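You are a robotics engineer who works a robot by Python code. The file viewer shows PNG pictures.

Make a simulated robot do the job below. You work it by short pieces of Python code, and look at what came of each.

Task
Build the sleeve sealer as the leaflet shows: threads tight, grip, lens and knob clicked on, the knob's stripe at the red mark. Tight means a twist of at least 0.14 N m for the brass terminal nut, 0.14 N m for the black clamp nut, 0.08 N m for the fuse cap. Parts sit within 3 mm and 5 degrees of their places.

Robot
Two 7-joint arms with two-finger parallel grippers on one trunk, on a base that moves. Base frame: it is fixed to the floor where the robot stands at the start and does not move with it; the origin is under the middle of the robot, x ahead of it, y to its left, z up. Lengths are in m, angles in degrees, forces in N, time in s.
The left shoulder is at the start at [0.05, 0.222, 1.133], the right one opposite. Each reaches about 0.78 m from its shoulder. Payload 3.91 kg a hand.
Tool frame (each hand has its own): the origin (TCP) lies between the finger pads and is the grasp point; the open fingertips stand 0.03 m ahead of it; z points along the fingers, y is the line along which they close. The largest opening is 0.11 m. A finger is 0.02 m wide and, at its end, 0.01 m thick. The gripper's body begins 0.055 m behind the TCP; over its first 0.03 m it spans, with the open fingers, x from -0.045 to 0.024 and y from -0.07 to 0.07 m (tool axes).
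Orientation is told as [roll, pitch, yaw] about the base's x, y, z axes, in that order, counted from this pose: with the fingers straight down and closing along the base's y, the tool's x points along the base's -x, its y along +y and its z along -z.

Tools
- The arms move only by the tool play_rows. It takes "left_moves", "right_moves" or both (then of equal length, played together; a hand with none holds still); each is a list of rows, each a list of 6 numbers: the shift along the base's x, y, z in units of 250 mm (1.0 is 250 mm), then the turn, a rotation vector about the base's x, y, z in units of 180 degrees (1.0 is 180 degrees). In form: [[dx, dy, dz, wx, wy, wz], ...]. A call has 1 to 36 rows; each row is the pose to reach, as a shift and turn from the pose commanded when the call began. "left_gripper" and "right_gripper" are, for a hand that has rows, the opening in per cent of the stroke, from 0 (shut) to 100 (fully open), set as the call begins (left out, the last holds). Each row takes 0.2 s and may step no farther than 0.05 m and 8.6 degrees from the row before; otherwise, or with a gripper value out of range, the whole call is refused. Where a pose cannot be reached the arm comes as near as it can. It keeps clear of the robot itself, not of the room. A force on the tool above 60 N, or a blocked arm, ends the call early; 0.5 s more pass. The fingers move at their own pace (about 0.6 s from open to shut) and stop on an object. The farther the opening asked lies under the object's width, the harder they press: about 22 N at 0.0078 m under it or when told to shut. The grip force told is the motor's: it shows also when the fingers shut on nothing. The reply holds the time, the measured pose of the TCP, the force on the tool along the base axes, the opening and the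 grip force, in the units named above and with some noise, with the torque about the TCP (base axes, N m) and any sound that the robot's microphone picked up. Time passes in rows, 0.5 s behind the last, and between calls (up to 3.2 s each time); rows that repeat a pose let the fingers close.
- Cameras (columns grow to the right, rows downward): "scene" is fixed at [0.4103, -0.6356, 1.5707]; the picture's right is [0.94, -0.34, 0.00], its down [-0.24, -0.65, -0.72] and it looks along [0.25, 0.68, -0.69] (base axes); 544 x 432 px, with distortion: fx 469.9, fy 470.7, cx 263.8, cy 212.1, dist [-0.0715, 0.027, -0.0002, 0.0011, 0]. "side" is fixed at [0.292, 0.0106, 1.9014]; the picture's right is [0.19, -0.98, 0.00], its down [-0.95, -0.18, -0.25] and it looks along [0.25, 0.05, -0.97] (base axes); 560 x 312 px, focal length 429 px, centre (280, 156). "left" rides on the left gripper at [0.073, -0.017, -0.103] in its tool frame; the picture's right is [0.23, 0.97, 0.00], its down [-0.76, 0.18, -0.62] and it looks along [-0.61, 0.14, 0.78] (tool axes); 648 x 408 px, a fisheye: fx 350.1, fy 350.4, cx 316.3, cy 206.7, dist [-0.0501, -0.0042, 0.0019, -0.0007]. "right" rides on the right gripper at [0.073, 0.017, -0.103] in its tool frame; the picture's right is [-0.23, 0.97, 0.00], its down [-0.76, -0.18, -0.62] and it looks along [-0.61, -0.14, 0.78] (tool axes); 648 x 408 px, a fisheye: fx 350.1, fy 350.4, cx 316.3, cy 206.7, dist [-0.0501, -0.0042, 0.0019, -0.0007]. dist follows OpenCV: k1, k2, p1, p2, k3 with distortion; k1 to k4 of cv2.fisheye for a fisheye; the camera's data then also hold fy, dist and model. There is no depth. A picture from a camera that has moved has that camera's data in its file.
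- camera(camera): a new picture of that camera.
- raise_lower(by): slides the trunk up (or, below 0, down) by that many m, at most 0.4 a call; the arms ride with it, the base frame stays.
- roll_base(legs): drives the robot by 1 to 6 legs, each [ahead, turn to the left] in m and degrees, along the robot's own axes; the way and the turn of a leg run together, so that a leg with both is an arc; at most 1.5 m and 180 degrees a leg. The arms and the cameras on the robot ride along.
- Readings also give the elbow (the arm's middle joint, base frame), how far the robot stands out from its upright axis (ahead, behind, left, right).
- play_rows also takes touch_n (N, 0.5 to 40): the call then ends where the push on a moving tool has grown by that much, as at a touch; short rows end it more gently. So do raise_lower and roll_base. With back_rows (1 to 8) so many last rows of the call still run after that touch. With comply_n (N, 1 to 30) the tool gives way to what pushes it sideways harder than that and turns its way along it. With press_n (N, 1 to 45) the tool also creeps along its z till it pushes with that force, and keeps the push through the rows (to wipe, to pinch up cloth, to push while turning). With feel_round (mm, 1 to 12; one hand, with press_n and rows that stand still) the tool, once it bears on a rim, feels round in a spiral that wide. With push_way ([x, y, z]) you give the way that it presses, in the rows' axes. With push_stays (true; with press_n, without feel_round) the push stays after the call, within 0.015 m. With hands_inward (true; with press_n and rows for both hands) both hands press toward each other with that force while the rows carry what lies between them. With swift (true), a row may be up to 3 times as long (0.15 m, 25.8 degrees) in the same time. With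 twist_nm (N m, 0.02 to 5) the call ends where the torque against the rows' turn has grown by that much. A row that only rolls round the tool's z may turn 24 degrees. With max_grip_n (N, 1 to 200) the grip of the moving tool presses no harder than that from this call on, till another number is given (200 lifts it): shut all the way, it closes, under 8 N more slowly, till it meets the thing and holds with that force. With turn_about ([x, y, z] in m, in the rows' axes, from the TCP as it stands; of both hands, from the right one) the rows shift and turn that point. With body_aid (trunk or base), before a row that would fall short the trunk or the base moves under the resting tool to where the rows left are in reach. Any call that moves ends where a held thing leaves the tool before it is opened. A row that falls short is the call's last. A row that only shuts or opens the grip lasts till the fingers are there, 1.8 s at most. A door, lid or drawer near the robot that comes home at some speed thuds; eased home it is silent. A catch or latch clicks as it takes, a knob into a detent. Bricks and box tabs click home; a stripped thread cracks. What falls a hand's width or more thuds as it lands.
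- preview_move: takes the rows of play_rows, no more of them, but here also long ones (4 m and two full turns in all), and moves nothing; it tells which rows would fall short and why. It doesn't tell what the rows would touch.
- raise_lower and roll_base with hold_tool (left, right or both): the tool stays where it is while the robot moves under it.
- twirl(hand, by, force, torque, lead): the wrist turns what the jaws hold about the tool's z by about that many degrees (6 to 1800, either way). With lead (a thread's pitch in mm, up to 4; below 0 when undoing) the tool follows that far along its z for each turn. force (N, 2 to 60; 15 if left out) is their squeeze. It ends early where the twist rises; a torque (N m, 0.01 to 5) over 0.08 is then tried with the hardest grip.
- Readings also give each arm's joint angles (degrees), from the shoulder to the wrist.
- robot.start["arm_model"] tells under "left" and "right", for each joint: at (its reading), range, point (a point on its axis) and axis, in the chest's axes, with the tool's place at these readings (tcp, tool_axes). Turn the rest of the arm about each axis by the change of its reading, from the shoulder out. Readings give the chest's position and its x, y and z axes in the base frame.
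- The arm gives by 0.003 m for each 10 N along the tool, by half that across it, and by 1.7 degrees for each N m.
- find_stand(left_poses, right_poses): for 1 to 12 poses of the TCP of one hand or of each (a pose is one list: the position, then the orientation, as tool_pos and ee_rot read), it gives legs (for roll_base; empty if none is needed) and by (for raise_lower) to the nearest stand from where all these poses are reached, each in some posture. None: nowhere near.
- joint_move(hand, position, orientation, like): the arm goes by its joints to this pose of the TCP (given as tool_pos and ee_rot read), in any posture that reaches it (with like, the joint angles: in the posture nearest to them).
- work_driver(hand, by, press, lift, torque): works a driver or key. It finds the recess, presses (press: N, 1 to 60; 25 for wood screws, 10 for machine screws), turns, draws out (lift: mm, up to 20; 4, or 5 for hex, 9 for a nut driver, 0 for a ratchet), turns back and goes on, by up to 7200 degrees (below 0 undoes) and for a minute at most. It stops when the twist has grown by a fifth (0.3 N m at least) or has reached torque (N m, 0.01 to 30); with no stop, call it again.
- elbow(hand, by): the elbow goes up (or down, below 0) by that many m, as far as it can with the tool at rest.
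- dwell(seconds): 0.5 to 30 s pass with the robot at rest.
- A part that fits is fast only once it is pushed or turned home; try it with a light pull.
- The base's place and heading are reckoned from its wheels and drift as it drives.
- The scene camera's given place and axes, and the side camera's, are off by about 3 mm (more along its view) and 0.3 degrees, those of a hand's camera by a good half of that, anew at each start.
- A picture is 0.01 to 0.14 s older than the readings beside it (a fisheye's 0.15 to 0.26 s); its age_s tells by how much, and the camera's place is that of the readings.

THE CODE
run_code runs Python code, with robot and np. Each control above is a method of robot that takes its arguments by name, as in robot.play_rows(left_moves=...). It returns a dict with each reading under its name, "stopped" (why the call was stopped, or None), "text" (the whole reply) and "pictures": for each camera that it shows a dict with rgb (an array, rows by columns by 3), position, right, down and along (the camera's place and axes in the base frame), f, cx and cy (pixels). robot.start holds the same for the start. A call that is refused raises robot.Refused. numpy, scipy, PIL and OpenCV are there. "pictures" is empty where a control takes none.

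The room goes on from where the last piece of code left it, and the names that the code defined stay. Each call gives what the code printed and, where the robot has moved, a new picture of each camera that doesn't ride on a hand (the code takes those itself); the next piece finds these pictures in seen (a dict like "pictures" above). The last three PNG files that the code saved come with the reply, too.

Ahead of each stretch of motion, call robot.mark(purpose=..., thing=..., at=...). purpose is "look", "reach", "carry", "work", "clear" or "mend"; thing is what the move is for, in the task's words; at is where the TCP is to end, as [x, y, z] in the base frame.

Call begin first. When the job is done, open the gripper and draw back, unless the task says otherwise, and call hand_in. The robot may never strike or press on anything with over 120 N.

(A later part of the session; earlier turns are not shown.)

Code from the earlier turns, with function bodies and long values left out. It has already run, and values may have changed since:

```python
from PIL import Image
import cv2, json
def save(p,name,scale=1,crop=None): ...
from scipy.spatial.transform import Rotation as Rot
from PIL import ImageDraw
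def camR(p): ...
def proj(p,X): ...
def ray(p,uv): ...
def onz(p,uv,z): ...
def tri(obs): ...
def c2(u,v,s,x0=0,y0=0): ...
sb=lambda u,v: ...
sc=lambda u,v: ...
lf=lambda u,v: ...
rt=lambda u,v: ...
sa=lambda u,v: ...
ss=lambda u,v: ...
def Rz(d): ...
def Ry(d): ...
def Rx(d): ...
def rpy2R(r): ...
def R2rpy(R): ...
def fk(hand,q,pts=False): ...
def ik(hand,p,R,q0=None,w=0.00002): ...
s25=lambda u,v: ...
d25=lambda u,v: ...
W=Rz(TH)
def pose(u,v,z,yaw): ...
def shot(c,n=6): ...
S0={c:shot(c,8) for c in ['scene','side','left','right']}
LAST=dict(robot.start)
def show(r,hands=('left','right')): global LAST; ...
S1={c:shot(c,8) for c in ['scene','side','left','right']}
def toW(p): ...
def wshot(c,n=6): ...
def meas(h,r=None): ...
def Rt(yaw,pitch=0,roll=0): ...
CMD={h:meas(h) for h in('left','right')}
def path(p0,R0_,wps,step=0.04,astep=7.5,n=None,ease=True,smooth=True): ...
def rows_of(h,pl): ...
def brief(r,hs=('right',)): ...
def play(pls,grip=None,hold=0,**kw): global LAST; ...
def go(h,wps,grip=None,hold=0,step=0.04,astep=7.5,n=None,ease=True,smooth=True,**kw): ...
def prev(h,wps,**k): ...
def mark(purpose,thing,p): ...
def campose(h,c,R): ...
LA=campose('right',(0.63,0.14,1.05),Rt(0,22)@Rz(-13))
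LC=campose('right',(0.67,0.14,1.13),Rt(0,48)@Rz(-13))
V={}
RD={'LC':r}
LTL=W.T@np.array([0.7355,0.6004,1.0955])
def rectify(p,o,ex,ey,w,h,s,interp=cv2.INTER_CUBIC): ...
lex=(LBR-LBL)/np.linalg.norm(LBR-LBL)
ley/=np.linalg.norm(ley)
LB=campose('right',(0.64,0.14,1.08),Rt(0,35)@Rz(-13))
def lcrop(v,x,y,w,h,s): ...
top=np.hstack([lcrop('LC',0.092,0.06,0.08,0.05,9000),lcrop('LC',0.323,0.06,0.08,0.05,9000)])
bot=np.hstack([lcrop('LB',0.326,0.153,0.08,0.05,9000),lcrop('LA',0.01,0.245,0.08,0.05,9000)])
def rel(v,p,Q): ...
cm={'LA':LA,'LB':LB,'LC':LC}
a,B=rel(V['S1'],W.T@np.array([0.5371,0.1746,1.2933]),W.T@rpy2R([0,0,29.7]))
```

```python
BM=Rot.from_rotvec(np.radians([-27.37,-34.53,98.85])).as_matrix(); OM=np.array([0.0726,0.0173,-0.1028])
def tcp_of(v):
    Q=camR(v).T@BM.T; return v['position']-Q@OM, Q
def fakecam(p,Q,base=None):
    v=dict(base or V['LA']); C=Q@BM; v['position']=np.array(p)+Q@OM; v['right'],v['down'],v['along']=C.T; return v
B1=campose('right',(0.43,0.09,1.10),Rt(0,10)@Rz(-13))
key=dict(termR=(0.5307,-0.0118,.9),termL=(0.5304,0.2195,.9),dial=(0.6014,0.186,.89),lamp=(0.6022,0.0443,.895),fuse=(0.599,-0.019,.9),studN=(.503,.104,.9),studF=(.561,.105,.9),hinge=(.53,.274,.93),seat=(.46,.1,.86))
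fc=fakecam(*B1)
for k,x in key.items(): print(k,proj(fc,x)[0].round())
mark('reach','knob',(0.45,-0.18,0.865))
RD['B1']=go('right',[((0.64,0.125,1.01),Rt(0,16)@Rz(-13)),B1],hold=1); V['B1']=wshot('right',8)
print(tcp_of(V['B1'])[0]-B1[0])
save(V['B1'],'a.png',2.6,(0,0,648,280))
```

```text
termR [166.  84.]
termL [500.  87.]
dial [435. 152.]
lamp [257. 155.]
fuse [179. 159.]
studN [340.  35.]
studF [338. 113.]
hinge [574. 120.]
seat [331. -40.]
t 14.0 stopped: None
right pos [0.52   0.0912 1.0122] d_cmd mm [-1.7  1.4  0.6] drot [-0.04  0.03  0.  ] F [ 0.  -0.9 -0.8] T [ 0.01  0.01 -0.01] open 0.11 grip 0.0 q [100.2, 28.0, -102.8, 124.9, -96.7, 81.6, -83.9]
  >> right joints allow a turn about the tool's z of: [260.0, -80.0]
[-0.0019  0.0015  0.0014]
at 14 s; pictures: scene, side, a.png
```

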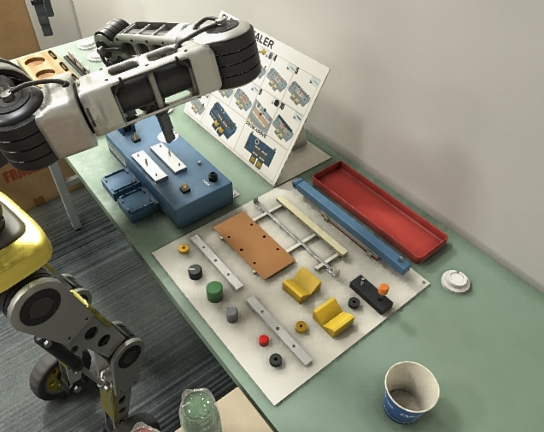

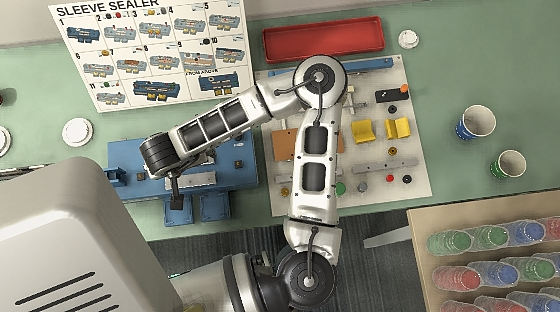

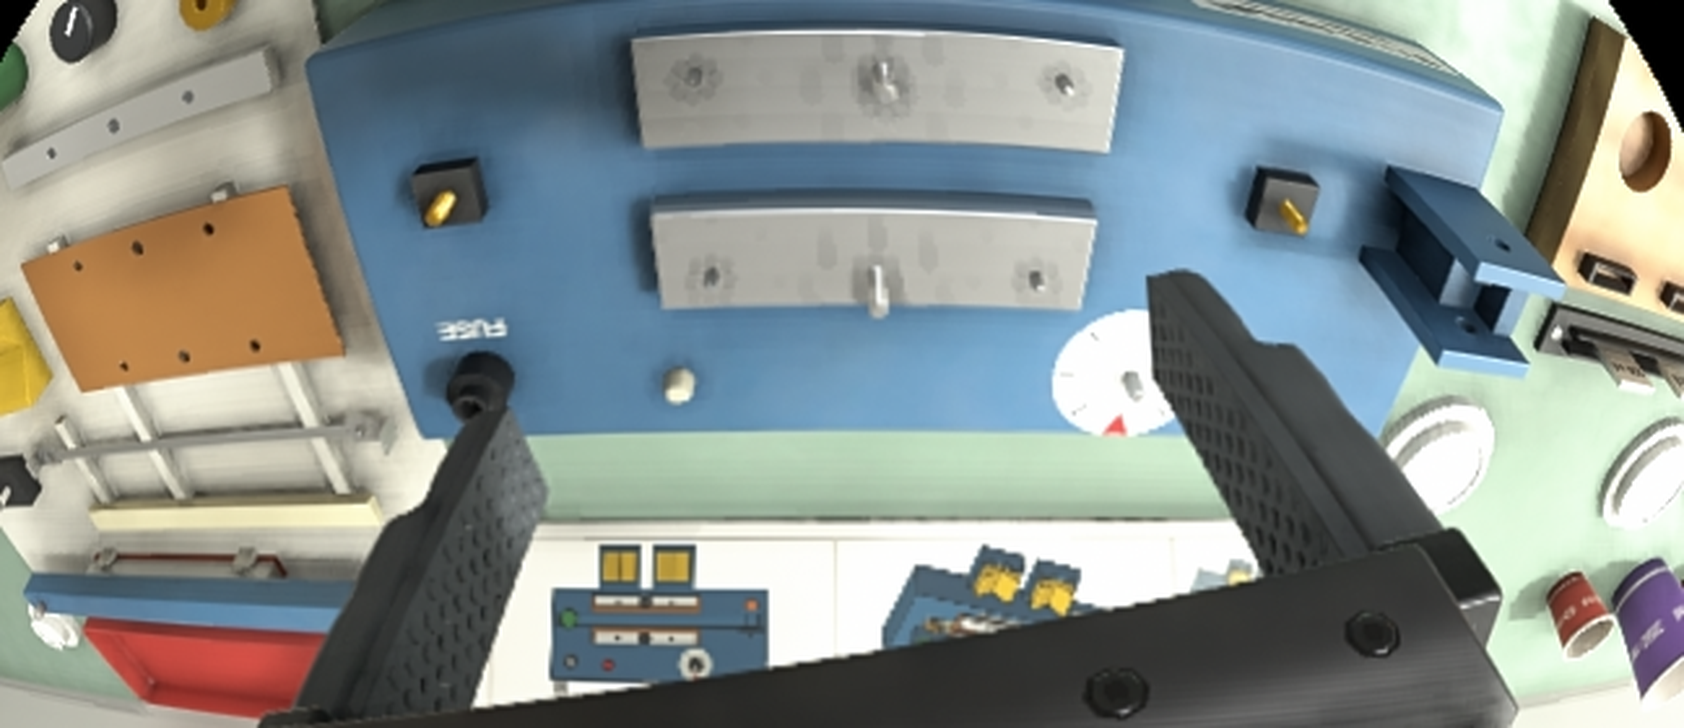

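```python
def look(name,n=8):
    V[name]=wshot('right',n); RD[name]=LAST; p,Q=tcp_of(V[name])
    print(name,'tcp(cam)',p,'vs cmd mm',np.round((p-CMD['right'][0])*1e3,2),'rot',np.round(np.degrees(Rot.from_matrix(Q@CMD['right'][1].T).as_rotvec()),2)); return V[name]
go('right',[((0.47,-0.10,0.975),Rt(8,3)),((0.45,-0.18,0.93),Rt(5))],grip=0.046,hold=1); look('K1')
save(V['K1'],'a.png',2.6,(0,0,648,280))
```

```text
t 15.5 stopped: None
right pos [ 0.4874 -0.0463  0.9909] d_cmd mm [ 37.4 133.7  60.9] drot [-0.03 -4.54  4.27] F [ 0.4 -0.4  0.1] T [-0.01  0.03 -0.02] open 0.0455 grip 0.0 q [100.3, 60.8, -109.9, 143.8, -100.5, 79.7, -93.7]
  >> right hand out of reach, approached as far as the arm can: row 5 (row 5: joint 4 at its end (1 is at the shoulder); short by 0.013 m and 0.0 degrees)
  >> right joints allow a turn about the tool's z of: [260.0, -80.0]
K1 tcp(cam) [ 0.4854 -0.0468  0.9919] vs cmd mm [ 35.41 133.23  61.87] rot [ 0.06 -4.53  4.22]
at 15 s; pictures: scene, side, a.png
```

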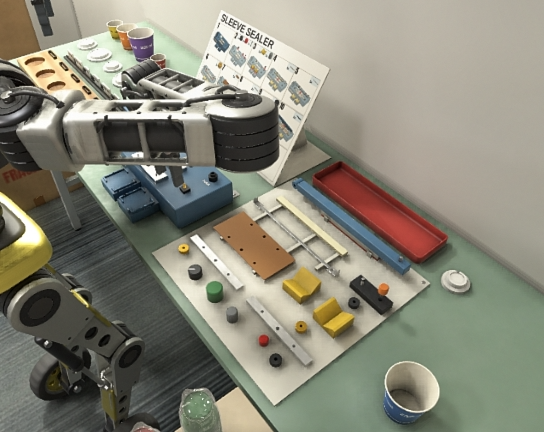

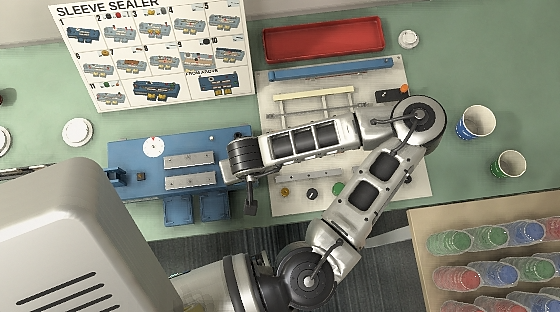

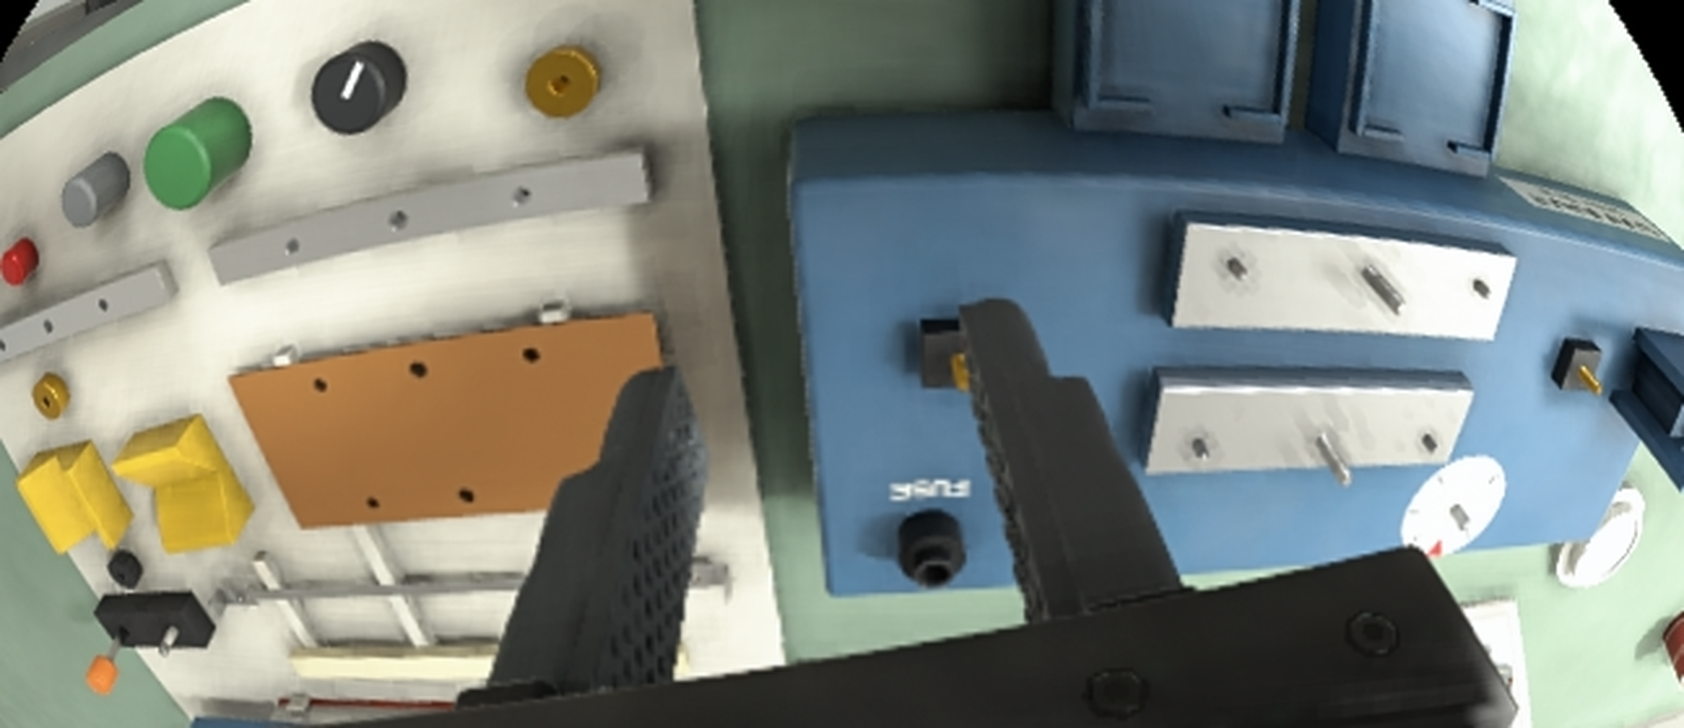

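```python
def sync(h='right'):
    v=toW(robot.camera(camera=h)['pictures'][h]); CMD[h]=tcp_of(v); return CMD[h]
def play(pls,grip=None,hold=0,check=True,**kw):
    global LAST
    args={}; n=max(len(v) for v in pls.values())+hold
    for h,pl in pls.items():
        pl=list(pl)+[pl[-1]]*(n-len(pl)); args[h+'_moves']=rows_of(h,pl)
    if check:
        t=robot.preview_move(**args)['text']
        if 'every row is in reach' not in t: raise RuntimeError('preview: '+t)
    for h in pls:
        if grip and h in grip: args[h+'_gripper']=float(np.clip(grip[h]/0.11*100,0,100))
    r=robot.play_rows(**args,**kw); LAST=r
    for h,pl in pls.items(): CMD[h]=(np.array(pl[-1][0]),pl[-1][1])
    brief(r,tuple(pls))
    for h in pls:
        if r['stopped'] or 'out of reach' in r['text'] or 'press_n' in kw or 'comply_n' in kw:
            if h=='right': print('   synced',sync(h)[0])
            else: CMD[h]=meas(h,r)
    return r
def look(name,n=8,syn=True):
    V[name]=wshot('right',n); RD[name]=LAST; p,Q=tcp_of(V[name]); V[name]['open']=LAST['right_opening']
    print(name,'tcp(cam)',p,'vs cmd mm',np.round((p-CMD['right'][0])*1e3,2),'rot',np.round(np.degrees(Rot.from_matrix(Q@CMD['right'][1].T).as_rotvec()),2))
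    if syn: CMD['right']=(p,Q)
    return V[name]
sync()
V['K1']['open']=0.0455
for k in('B1','S1','S0','LA','LB','LC'): V[k]['open']=0.11
b=lambda u,v:(V['B1'],c2(u,v,2.6)); k_=lambda u,v:(V['K1'],c2(u,v,2.6))
pts=dict(N_nr=((632,39),(1186,223)),N_nl=((1123,45),(1516,255)),N_fr=((645,149),(1173,326)),N_fl=((1109,152),(1494,339)),
F_nr=((651,213),(1161,386)),F_nl=((1097,219),(1473,390)),F_fr=((663,308),(1148,473)),F_fl=((1081,308),(1449,461)),
pNr=((694,77),(1241,272)),pNl=((1068,88),(1486,292)),pFr=((710,280),(1202,453)),pFl=((1039,283),(1433,447)),sN=((888,90),(1399,305)),sF=((879,308),(1344,477)),
shaft=((1136,391),(1464,522)),termL=((1302,227),(1596,388)),fuse=((470,405),(935,570)),base_nr=((306,66),(794,182)),base_fr=((424,438),(831,595)),
bar1=((188,96),(521,195)),bar2=((113,125),(398,219)),bar3=((51,153),(292,246)),cl1=((208,229),(531,354)),cl2=((137,248),(418,369)),cl3=((78,266),(320,385)),cl5=((184,356),(466,495)),cl6=((124,366),(373,502)),knobtop=((75,35),(347,94)))
for n,(a,c) in pts.items(): print(n,*tri([b(*a),k_(*c)]))
save(V['B1'],'a.png',8,(390,50,610,180)); save(V['B1'],'b.png',8,(140,40,360,180)); save(V['K1'],'c.png',7,(0,0,260,130))
```

```text
N_nr [0.4902 0.0456 0.8867] [[-0.0, 0.1], [0.0, -0.1]]
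N_nl [0.4888 0.1646 0.8879] [[-0.3, 0.9], [0.2, -0.8]]
N_fr [0.5214 0.046  0.8863] [[0.0, -0.2], [-0.0, 0.2]]
N_fl [0.5194 0.1651 0.8884] [[-0.2, 0.8], [0.2, -0.6]]
F_nr [0.5411 0.0456 0.8858] [[0.0, -0.0], [-0.0, 0.0]]
F_nl [0.5415 0.1661 0.8856] [[-0.2, 0.6], [0.1, -0.5]]
F_fr [0.5717 0.046  0.8872] [[0.0, -0.1], [-0.0, 0.1]]
F_fl [0.5709 0.166  0.8868] [[-0.1, 0.6], [0.1, -0.5]]
pNr [0.5004 0.0608 0.8925] [[-0.2, 0.9], [0.2, -0.8]]
pNl [0.5008 0.1506 0.8927] [[-0.2, 0.7], [0.1, -0.6]]
pFr [0.5609 0.0606 0.8911] [[-0.2, 0.8], [0.1, -0.7]]
pFl [0.5606 0.1509 0.8913] [[-0.2, 1.0], [0.2, -0.8]]
sN [0.5004 0.1058 0.9055] [[-0.4, 1.6], [0.3, -1.4]]
sF [0.5618 0.106  0.9039] [[-0.1, 0.5], [0.1, -0.5]]
shaft [0.6035 0.1914 0.8841] [[-0.2, 0.6], [0.1, -0.5]]
termL [0.5319 0.2253 0.8944] [[-0.3, 1.0], [0.2, -0.8]]
fuse [ 0.6003 -0.0194  0.8937] [[-0.0, 0.2], [0.0, -0.2]]
base_nr [ 0.4833 -0.0526  0.8754] [[0.2, -1.7], [-0.3, 2.0]]
base_fr [ 0.6308 -0.0528  0.8734] [[0.1, -0.4], [-0.1, 0.4]]
bar1 [ 0.4932 -0.14    0.8282] [[0.1, -0.7], [-0.1, 0.8]]
bar2 [ 0.4933 -0.1851  0.8282] [[0.1, -0.8], [-0.1, 1.0]]
bar3 [ 0.4939 -0.2311  0.8277] [[0.1, -0.8], [-0.1, 0.9]]
cl1 [ 0.5515 -0.1502  0.8293] [[0.1, -0.8], [-0.1, 0.9]]
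cl2 [ 0.5521 -0.196   0.8284] [[0.1, -0.9], [-0.1, 1.0]]
cl3 [ 0.5532 -0.2427  0.8268] [[0.1, -0.8], [-0.1, 1.0]]
cl5 [ 0.6129 -0.1963  0.8275] [[0.1, -0.8], [-0.1, 0.9]]
cl6 [ 0.6134 -0.2424  0.8264] [[0.2, -0.9], [-0.1, 1.1]]
knobtop [ 0.4461 -0.1905  0.8306] [[0.1, -1.7], [-0.1, 2.1]]
at 15 s; pictures: a.png, b.png, c.png
```

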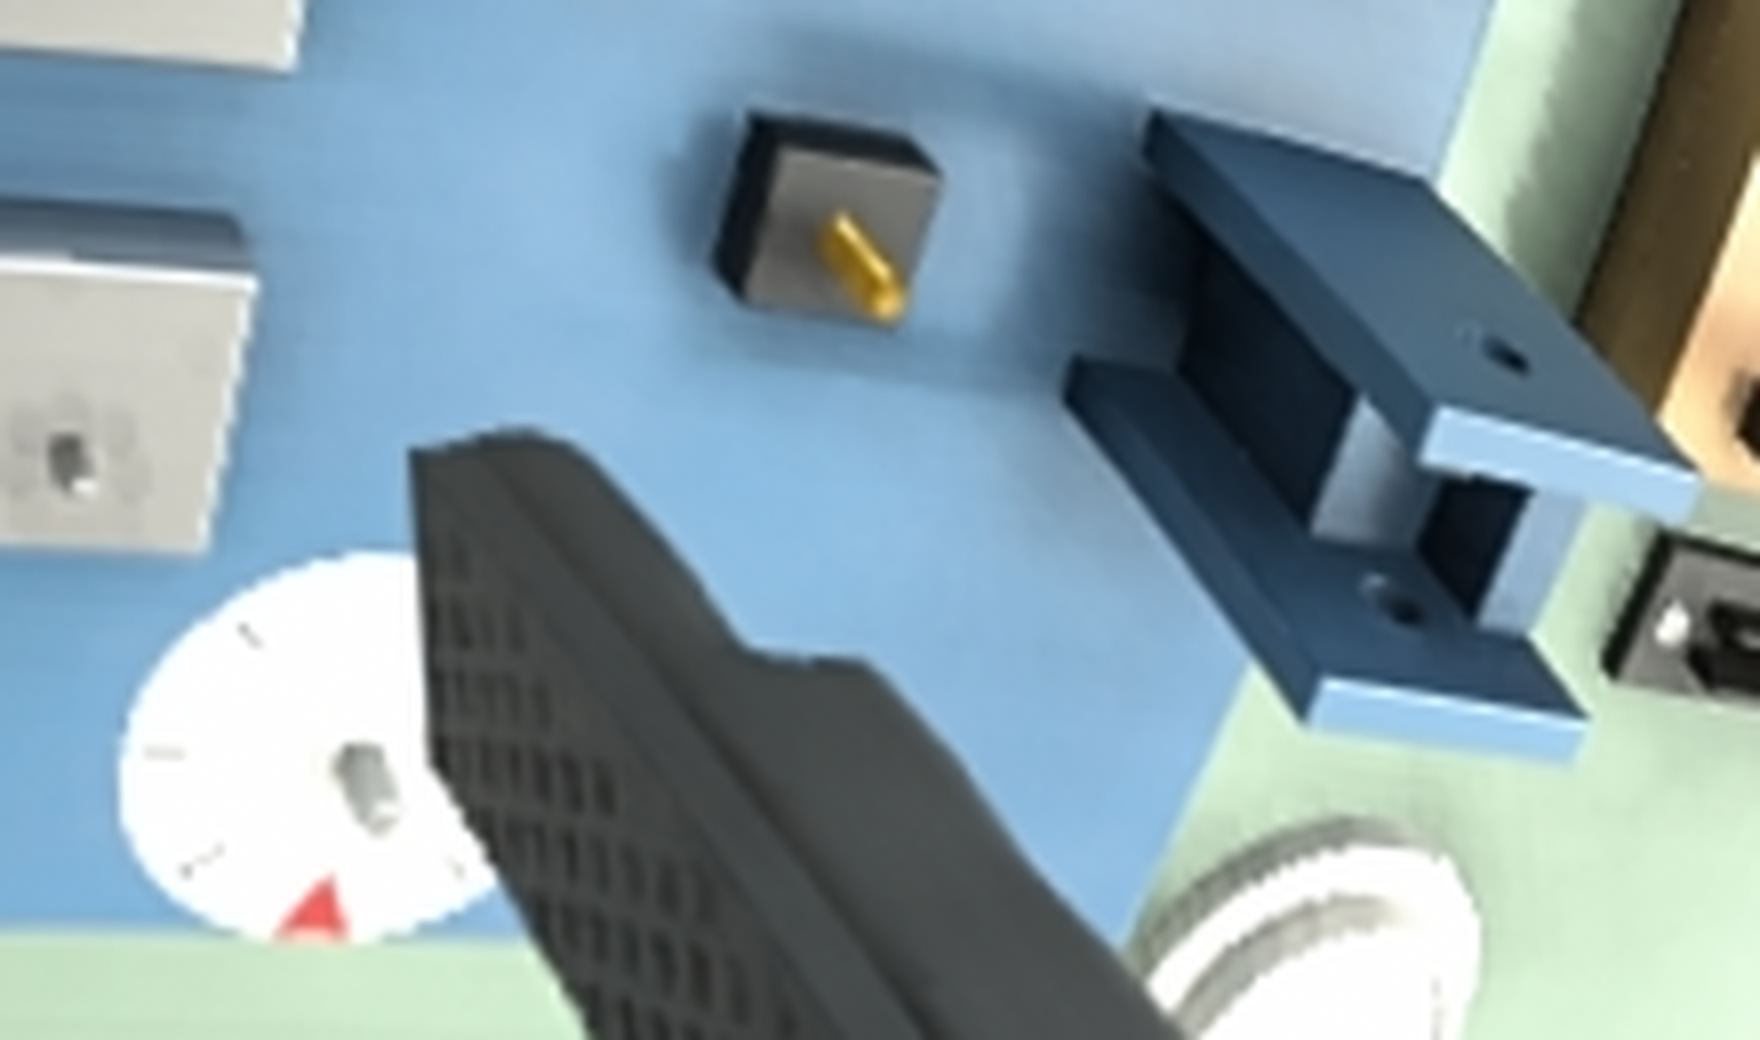

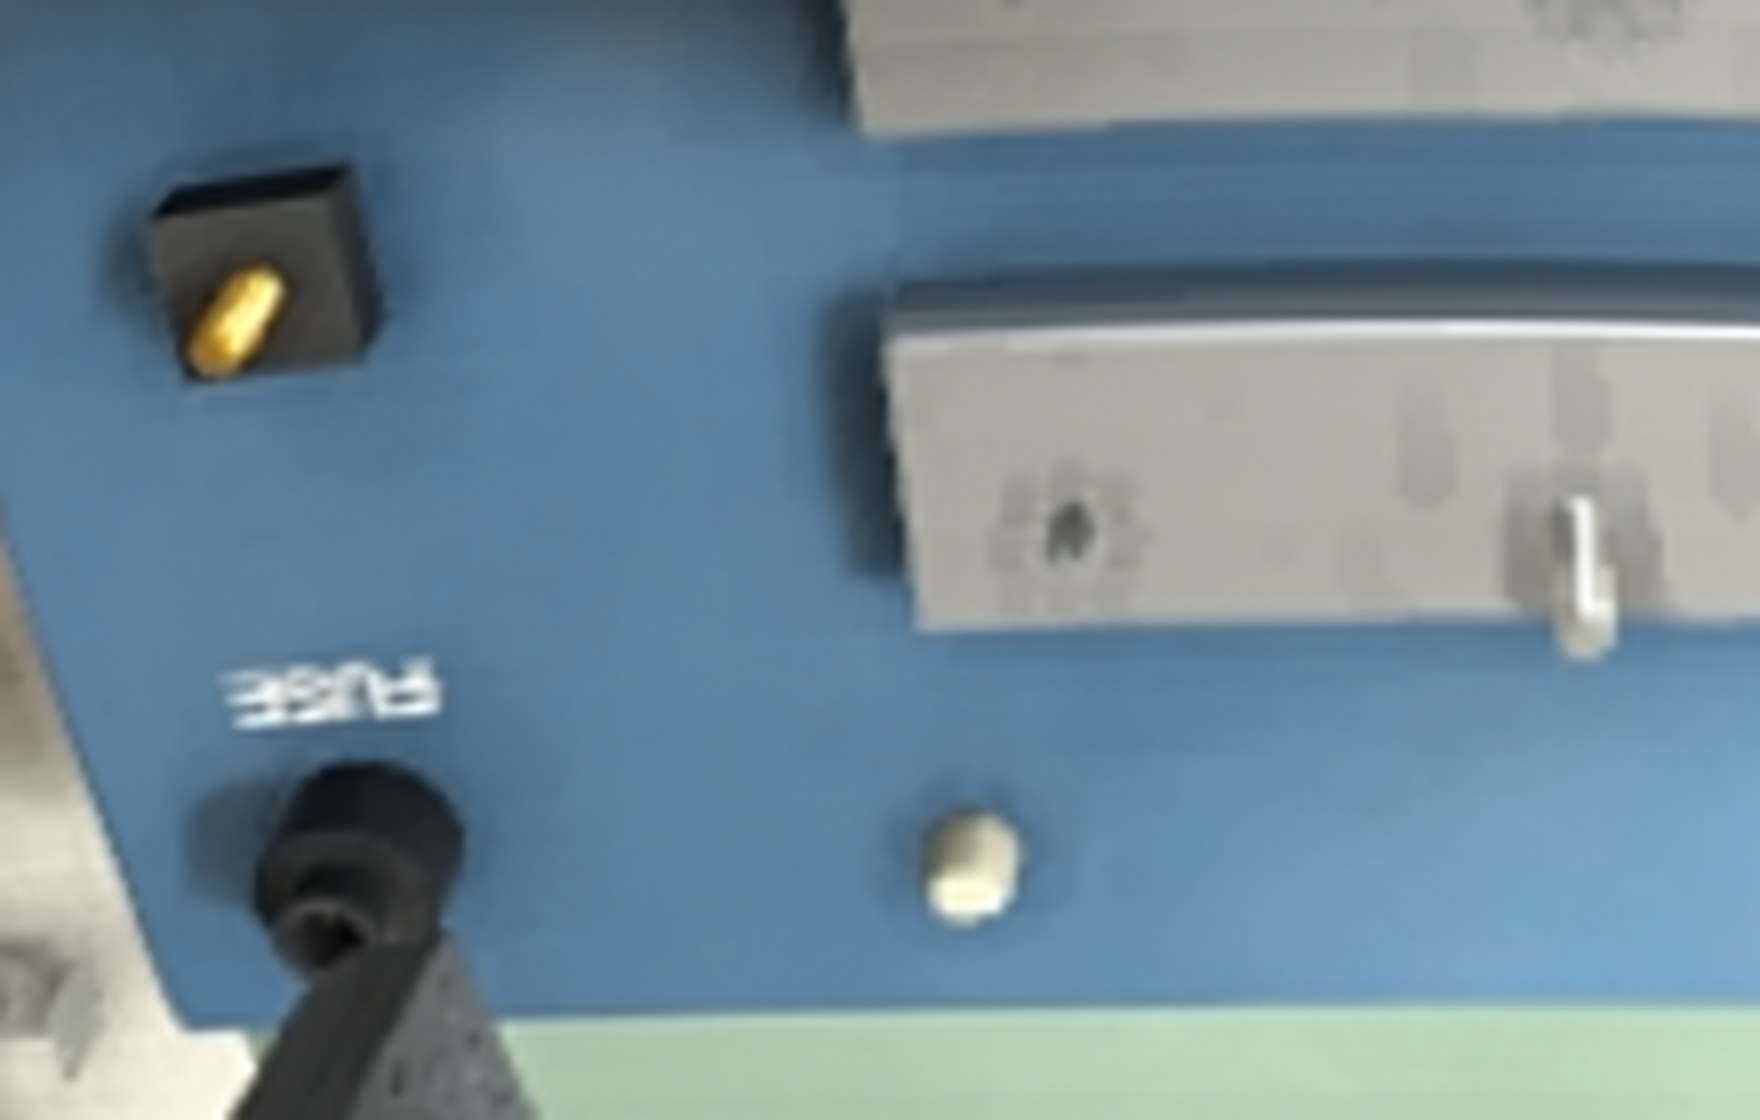

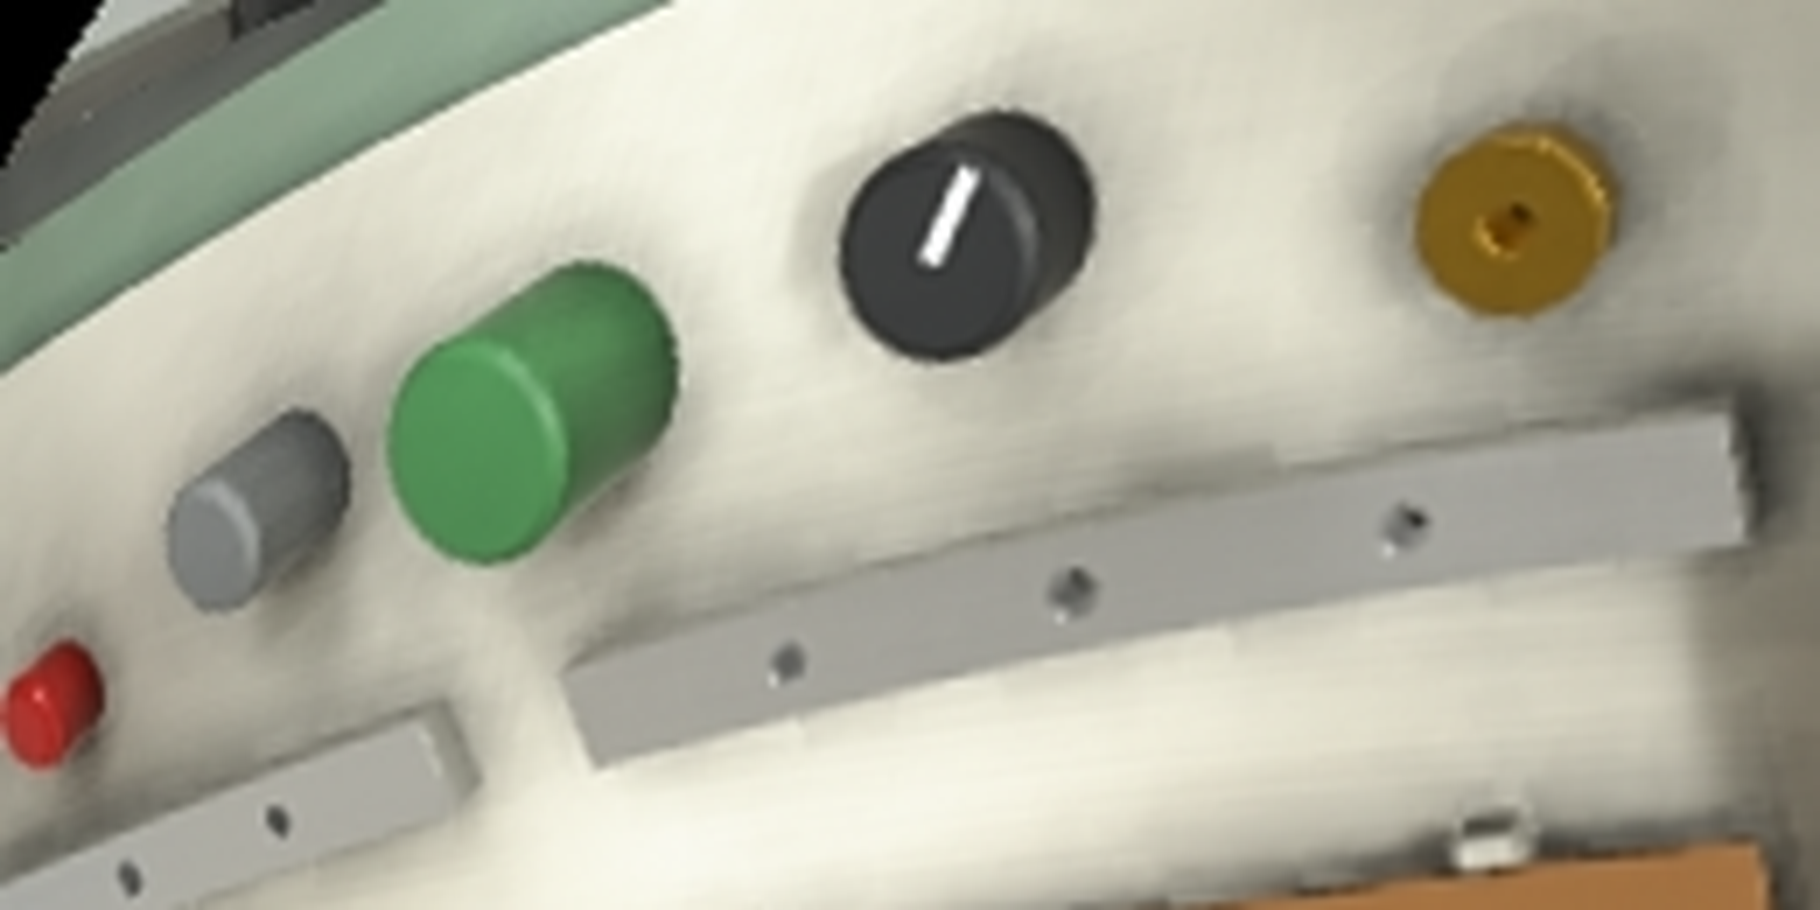

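```python
from scipy.ndimage import map_coordinates, gaussian_filter1d
from scipy.spatial import ConvexHull
# all model parameters in mm / degrees
PAR={}; SIG={}; PRI={}
def par(**k):
    for n,(v,s) in k.items(): PAR[n]=float(v); PRI[n]=float(v); SIG[n]=float(s)
par(mx=(0,2),my=(0,2),mz=(0,2),ma=(0,.6),mb=(0,.6),mc=(0,.6))
def ccam(name,G=None,dev=True):
    G=G or PAR; v=V[name]; p,Q=v.get('tcp') or v.setdefault('tcp',tcp_of(v))
    if dev and name+'.x' in G:
        p=p+np.array([G[name+'.x'],G[name+'.y'],G[name+'.z']])*1e-3
        Q=Rot.from_rotvec(np.radians([G[name+'.a'],G[name+'.b'],G[name+'.c']])).as_matrix()@Q
    C=Q@Rot.from_rotvec(np.radians([G['ma'],G['mb'],G['mc']])).as_matrix()@BM
    o=dict(v); o['position']=p+Q@(OM+np.array([G['mx'],G['my'],G['mz']])*1e-3); o['right'],o['down'],o['along']=C.T; o['T']=(p,Q); o['f']=v['f']*(1+G.get('mf',0)*.01); o['fy']=v['fy']*(1+G.get('mf',0)*.01)
    return o
def addview(n,sp=.3,sa=.05):
    par(**{n+'.'+a:(0,sp) for a in 'xyz'},**{n+'.'+a:(0,sa) for a in 'abc'})
def frame(G,n): return np.array([G[n+'u'],G[n+'v'],G[n+'z']]), Rz(G.get(n+'yaw',0))
def seg(F,a,b,n=10,m=.1):
    t=np.linspace(m,1-m,n)[:,None]; a=np.array(a,float); b=np.array(b,float)
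    X=(F[0]+(a+(b-a)*t)@F[1].T)*1e-3; d=F[1]@(b-a); return X,np.tile(d/np.linalg.norm(d),(n,1))
def rect(F,u0,u1,v0,v1,z,nu=5,nv=12,sides='nflr'):
    o=[]
    if 'n' in sides:o.append(seg(F,(u0,v0,z),(u0,v1,z),nv,min(.2,2/abs(v1-v0))))
    if 'f' in sides:o.append(seg(F,(u1,v0,z),(u1,v1,z),nv,min(.2,2/abs(v1-v0))))
    if 'r' in sides:o.append(seg(F,(u0,v0,z),(u1,v0,z),nu,min(.3,2/abs(u1-u0))))
    if 'l' in sides:o.append(seg(F,(u0,v1,z),(u1,v1,z),nu,min(.3,2/abs(u1-u0))))
    return o
def circ(F,c,r,n=24,a0=0,a1=360):
    t=np.radians(a0+(np.arange(n)+.5)/n*(a1-a0)); L=np.stack([np.cos(t),np.sin(t),0*t],1); T=np.stack([-np.sin(t),np.cos(t),0*t],1)
    return (F[0]+(np.array(c,float)+r*L)@F[1].T)*1e-3, T@F[1].T
def cyl(F,c,r,h,cam,top=True,bot=True,sides=True,n=10,bev=0.):
    # outline of an upright cylinder as seen from cam: far top arc, near bottom arc, two flanks
    d=F[1].T@(cam['position']*1e3-F[0])-np.array(c); az=np.degrees(np.arctan2(d[1],d[0])); al=np.degrees(np.arccos(min(.999,r/max(np.hypot(d[0],d[1]),1e-6)))); o=[]
    el=np.arctan2(np.hypot(d[0],d[1]),d[2]); c=np.array(c,float)
    if top:o.append(circ(F,c+[0,0,h-bev*(1-np.sin(el))],r-bev*(1-np.cos(el)),n,az+al+10,az+360-al-10))
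    if bot:o.append(circ(F,c,r,n,az-al*.85,az+al*.85))
    if sides:
        for s in(1,-1):
            e=r*np.array([np.cos(np.radians(az+s*al)),np.sin(np.radians(az+s*al)),0]); o.append(seg(F,c+e,c+e+[0,0,h],5,.2))
    return o
def boxpts(lo,hi,n=6):
    g=np.linspace(0,1,n); A=np.stack(np.meshgrid(g,g,g),-1).reshape(-1,3); A=A[((A==0)|(A==1)).sum(1)>=2]; return np.array(lo)+A*(np.array(hi)-np.array(lo))
def gmask(name,dil=4):
    c=ccam(name); p,Q=c['T']; o=c['open']/2; M=np.zeros((408,648),np.uint8)
    for s in(1,-1):
        for lo,hi in(((-.0105,o,0),(.0105,o+.0105,.0305)),((-.011,o,-.06),(.011,o+.018,.010)),((-.014,o,-.06),(.014,o+.03,-.035))):
            B=boxpts(lo,hi)*[1,s,1]; uv=proj(c,p+B@Q.T); cv2.fillConvexPoly(M,np.round(uv[ConvexHull(uv).vertices]).astype(np.int32),1)
    cv2.fillPoly(M,[np.array([[0,408],[60,330],[95,272],[128,270],[540,205],[570,205],[590,280],[648,408]])],1)
    yy,xx=np.mgrid[:408,:648]; M[np.hypot(xx-316,yy-207)>352]=1
    return cv2.dilate(M,np.ones((2*dil+1,)*2,np.uint8))
def hidden(cam,X,boxes):
    h=np.zeros(len(X),bool)
    for F,lo,hi in boxes:
        o=F[1].T@(cam['position']*1e3-F[0]); d=(X*1e3-F[0])@F[1]-o; d[np.abs(d)<1e-9]=1e-9
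        t1=(np.array(lo)-o)/d; t2=(np.array(hi)-o)/d; tn=np.minimum(t1,t2).max(1); tf=np.maximum(t1,t2).min(1)
        h|=(tn<tf)&(tn<1-2.5/np.linalg.norm(d,axis=1))&(tf>0)
    return h
def stack(cs): return np.vstack([c[0] for c in cs]),np.vstack([c[1] for c in cs])
def measure(name,model,rad,boxes=(),thr=7,mask=True):
    c=ccam(name); X,T=stack(model(PAR,c)); uv=proj(c,X); t=proj(c,X+T*1e-4)-uv; t/=np.linalg.norm(t,axis=1)[:,None]; n=np.stack([-t[:,1],t[:,0]],1)
    ok=(uv[:,0]>3)&(uv[:,0]<644)&(uv[:,1]>3)&(uv[:,1]<404)&~hidden(c,X,boxes)
    if mask:
        M=gmask(name,4 if mask is True else mask); iu=np.clip(np.round(uv).astype(int),0,[647,407]); ok&=M[iu[:,1],iu[:,0]]==0
    s=np.arange(-rad-1.5,rad+1.51,.125); img=np.asarray(c['rgb'],float); pr=0
    for k in(-1,0,1):
        S=uv[:,None,:]+n[:,None,:]*s[None,:,None]+k*.7*t[:,None,:]
        pr=pr+np.stack([map_coordinates(img[...,j],[S[...,1],S[...,0]],order=3,mode='nearest') for j in range(3)],-1)/3
    g=np.linalg.norm(gaussian_filter1d(pr,3,axis=1,order=1)*8,axis=2)
    pk=(g>=np.roll(g,1,1))&(g>=np.roll(g,-1,1))&(np.abs(s)<=rad)
    sc_=np.where(pk,g*np.exp(-.5*(s/rad)**2),0); j=sc_.argmax(1); ok&=sc_.max(1)>thr
    return dict(view=name,model=model,ok=ok,n=n[ok],m=(uv+n*s[j][:,None])[ok])
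def resid(o,G):
    c=ccam(o['view'],G)
    if 'pt' in o: return ((proj(c,np.atleast_2d(o['pt'](G,c)))-o['m']).ravel())*o.get('w',1)
    X,_=stack(o['model'](G,c)); return ((proj(c,X[o['ok']])-o['m'])*o['n']).sum(1)*o.get('w',1)
def solve(obs,free,sig=.4,verbose=True,it=6):
    free=list(free); x=np.array([PAR[k] for k in free]); pr=np.array([PRI[k] for k in free]); sg=np.array([SIG[k] for k in free])
    class Tr(dict):
        def __getitem__(s,k): s.used.add(k); return dict.__getitem__(s,k)
        def get(s,k,d=None): s.used.add(k); return dict.get(s,k,d)
    use=[]
    for o in obs: G=Tr(PAR); G.used=set(); resid(o,G); use.append([i for i,k in enumerate(free) if k in G.used])
    for _ in range(it):
        G=dict(PAR); G.update(zip(free,x)); H=np.diag(1/sg**2); g=(x-pr)/sg**2; rs=[]
        for o,u in zip(obs,use):
            r=resid(o,G); rs.append(r)
            if not len(r) or not u: continue
            J=np.zeros((len(r),len(u)))
            for a,i in enumerate(u):
                G[free[i]]+=1e-3; J[:,a]=(resid(o,G)-r)/1e-3; G[free[i]]-=1e-3
            w=1/(1+(r/(1.5*sig))**2)/sig**2 if 'pt' not in o else np.ones(len(r))/sig**2
            H[np.ix_(u,u)]+=J.T@(J*w[:,None]); g[u]+=J.T@(w*r)
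        dx=-np.linalg.solve(H,g); x=x+dx
        if np.abs(dx).max()<.01: break
    PAR.update(zip(free,map(float,x))); sd=np.sqrt(np.diag(np.linalg.inv(H)))
    if verbose:
        print(' '.join(f'{k}={v:.2f}({s:.2f})' for k,v,s in zip(free,x,sd) if '.' not in k))
        print('  '.join(f"{o['view']}:{len(r)}/{np.median(np.abs(r)):.2f}" for o,r in zip(obs,rs) if len(r)))
    return dict(zip(free,sd))
def overlay(name,models,fn,crop=(0,0,648,280),s=2.6,obs=(),gain=1):
    c=ccam(name); a=np.clip(255*(np.asarray(c['rgb'])/255)**(1/gain),0,255); im=Image.fromarray(a.astype(np.uint8)).crop(crop); im=im.resize((int(im.width*s),int(im.height*s)),Image.LANCZOS); d=ImageDraw.Draw(im)
    f=lambda uv:(uv-crop[:2]+.5)*s-.5
    for m in models:
        for x,y in f(proj(c,stack(m(PAR,c))[0])): d.ellipse((x-1.3,y-1.3,x+1.3,y+1.3),fill=(255,0,255))
    for o in obs:
        if o['view']==name:
            for x,y in f(np.atleast_2d(o['m'])): d.ellipse((x-1,y-1,x+1,y+1),fill=(0,255,0))
    if fn: im.save(fn)
    return im
par(Bu=(531,5),Bv=(105.7,5),Bz=(878,8),Byaw=(0,2),pa1=(10.3,2),pa2=(40.8,2),pL=(60,2),hp=(9,3),tv=(120,3),ts=(8,2),ht=(8,3),du=(71,4),dv=(85,4),dr=(26,3),bf=(98,5),br=(-158,5),bl=(200,9),bn=(-48,5))
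def m_plates(G,c):
    F=frame(G,'B'); return rect(F,G['pa1'],G['pa2'],-G['pL'],G['pL'],G['hp'],6,16)+rect(F,-G['pa2'],-G['pa1'],-G['pL'],G['pL'],G['hp'],6,16)
def m_terms(G,c):
    F=frame(G,'B'); o=[]
    for s in(1,-1): o+=rect(F,-G['ts'],G['ts'],s*G['tv']-G['ts'],s*G['tv']+G['ts'],G['ht'],4,4)
    return o
def m_dial(G,c): return [circ(frame(G,'B'),(G['du'],G['dv'],0.3),G['dr'],30,25,335)]
def m_top(G,c): return rect(frame(G,'B'),G['bn'],G['bf'],G['br'],G['bl'],0,12,24,'frl')
par(Cu=(582.5,6),Cv=(-196,6),Cz=(829,8),Cyaw=(0,3),Cw=(40,5),Cl=(88,6),Chu=(30,.3),Chv=(45,.3),Cr=(2.2,1),Cr2=(2.7,1))
def m_cloth(G,c):
    F=frame(G,'C'); return rect(F,-G['Cw'],G['Cw'],-G['Cl'],G['Cl'],0,10,16)
def m_clothh(G,c):
    F=frame(G,'C'); return [circ(F,(a*G['Chu'],b*G['Chv'],0),G['Cr'] if b else G['Cr2'],8) for a in(-1,1) for b in(-1,0,1)]
for n in('B1','K1','S1'): addview(n)
overlay('B1',[m_plates,m_terms,m_dial,m_top,m_cloth,m_clothh],'a.png'); overlay('K1',[m_plates,m_terms,m_dial,m_top,m_cloth,m_clothh],'b.png')
im=np.asarray(V['K1']['rgb']).copy(); M=gmask('K1',0); im[M>0]=im[M>0]*.6+np.array([100,0,0]); Image.fromarray(im.astype(np.uint8)).resize((1296,816)).save('c.png')
```

```text
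at 15 s; pictures: a.png, b.png, c.png
```

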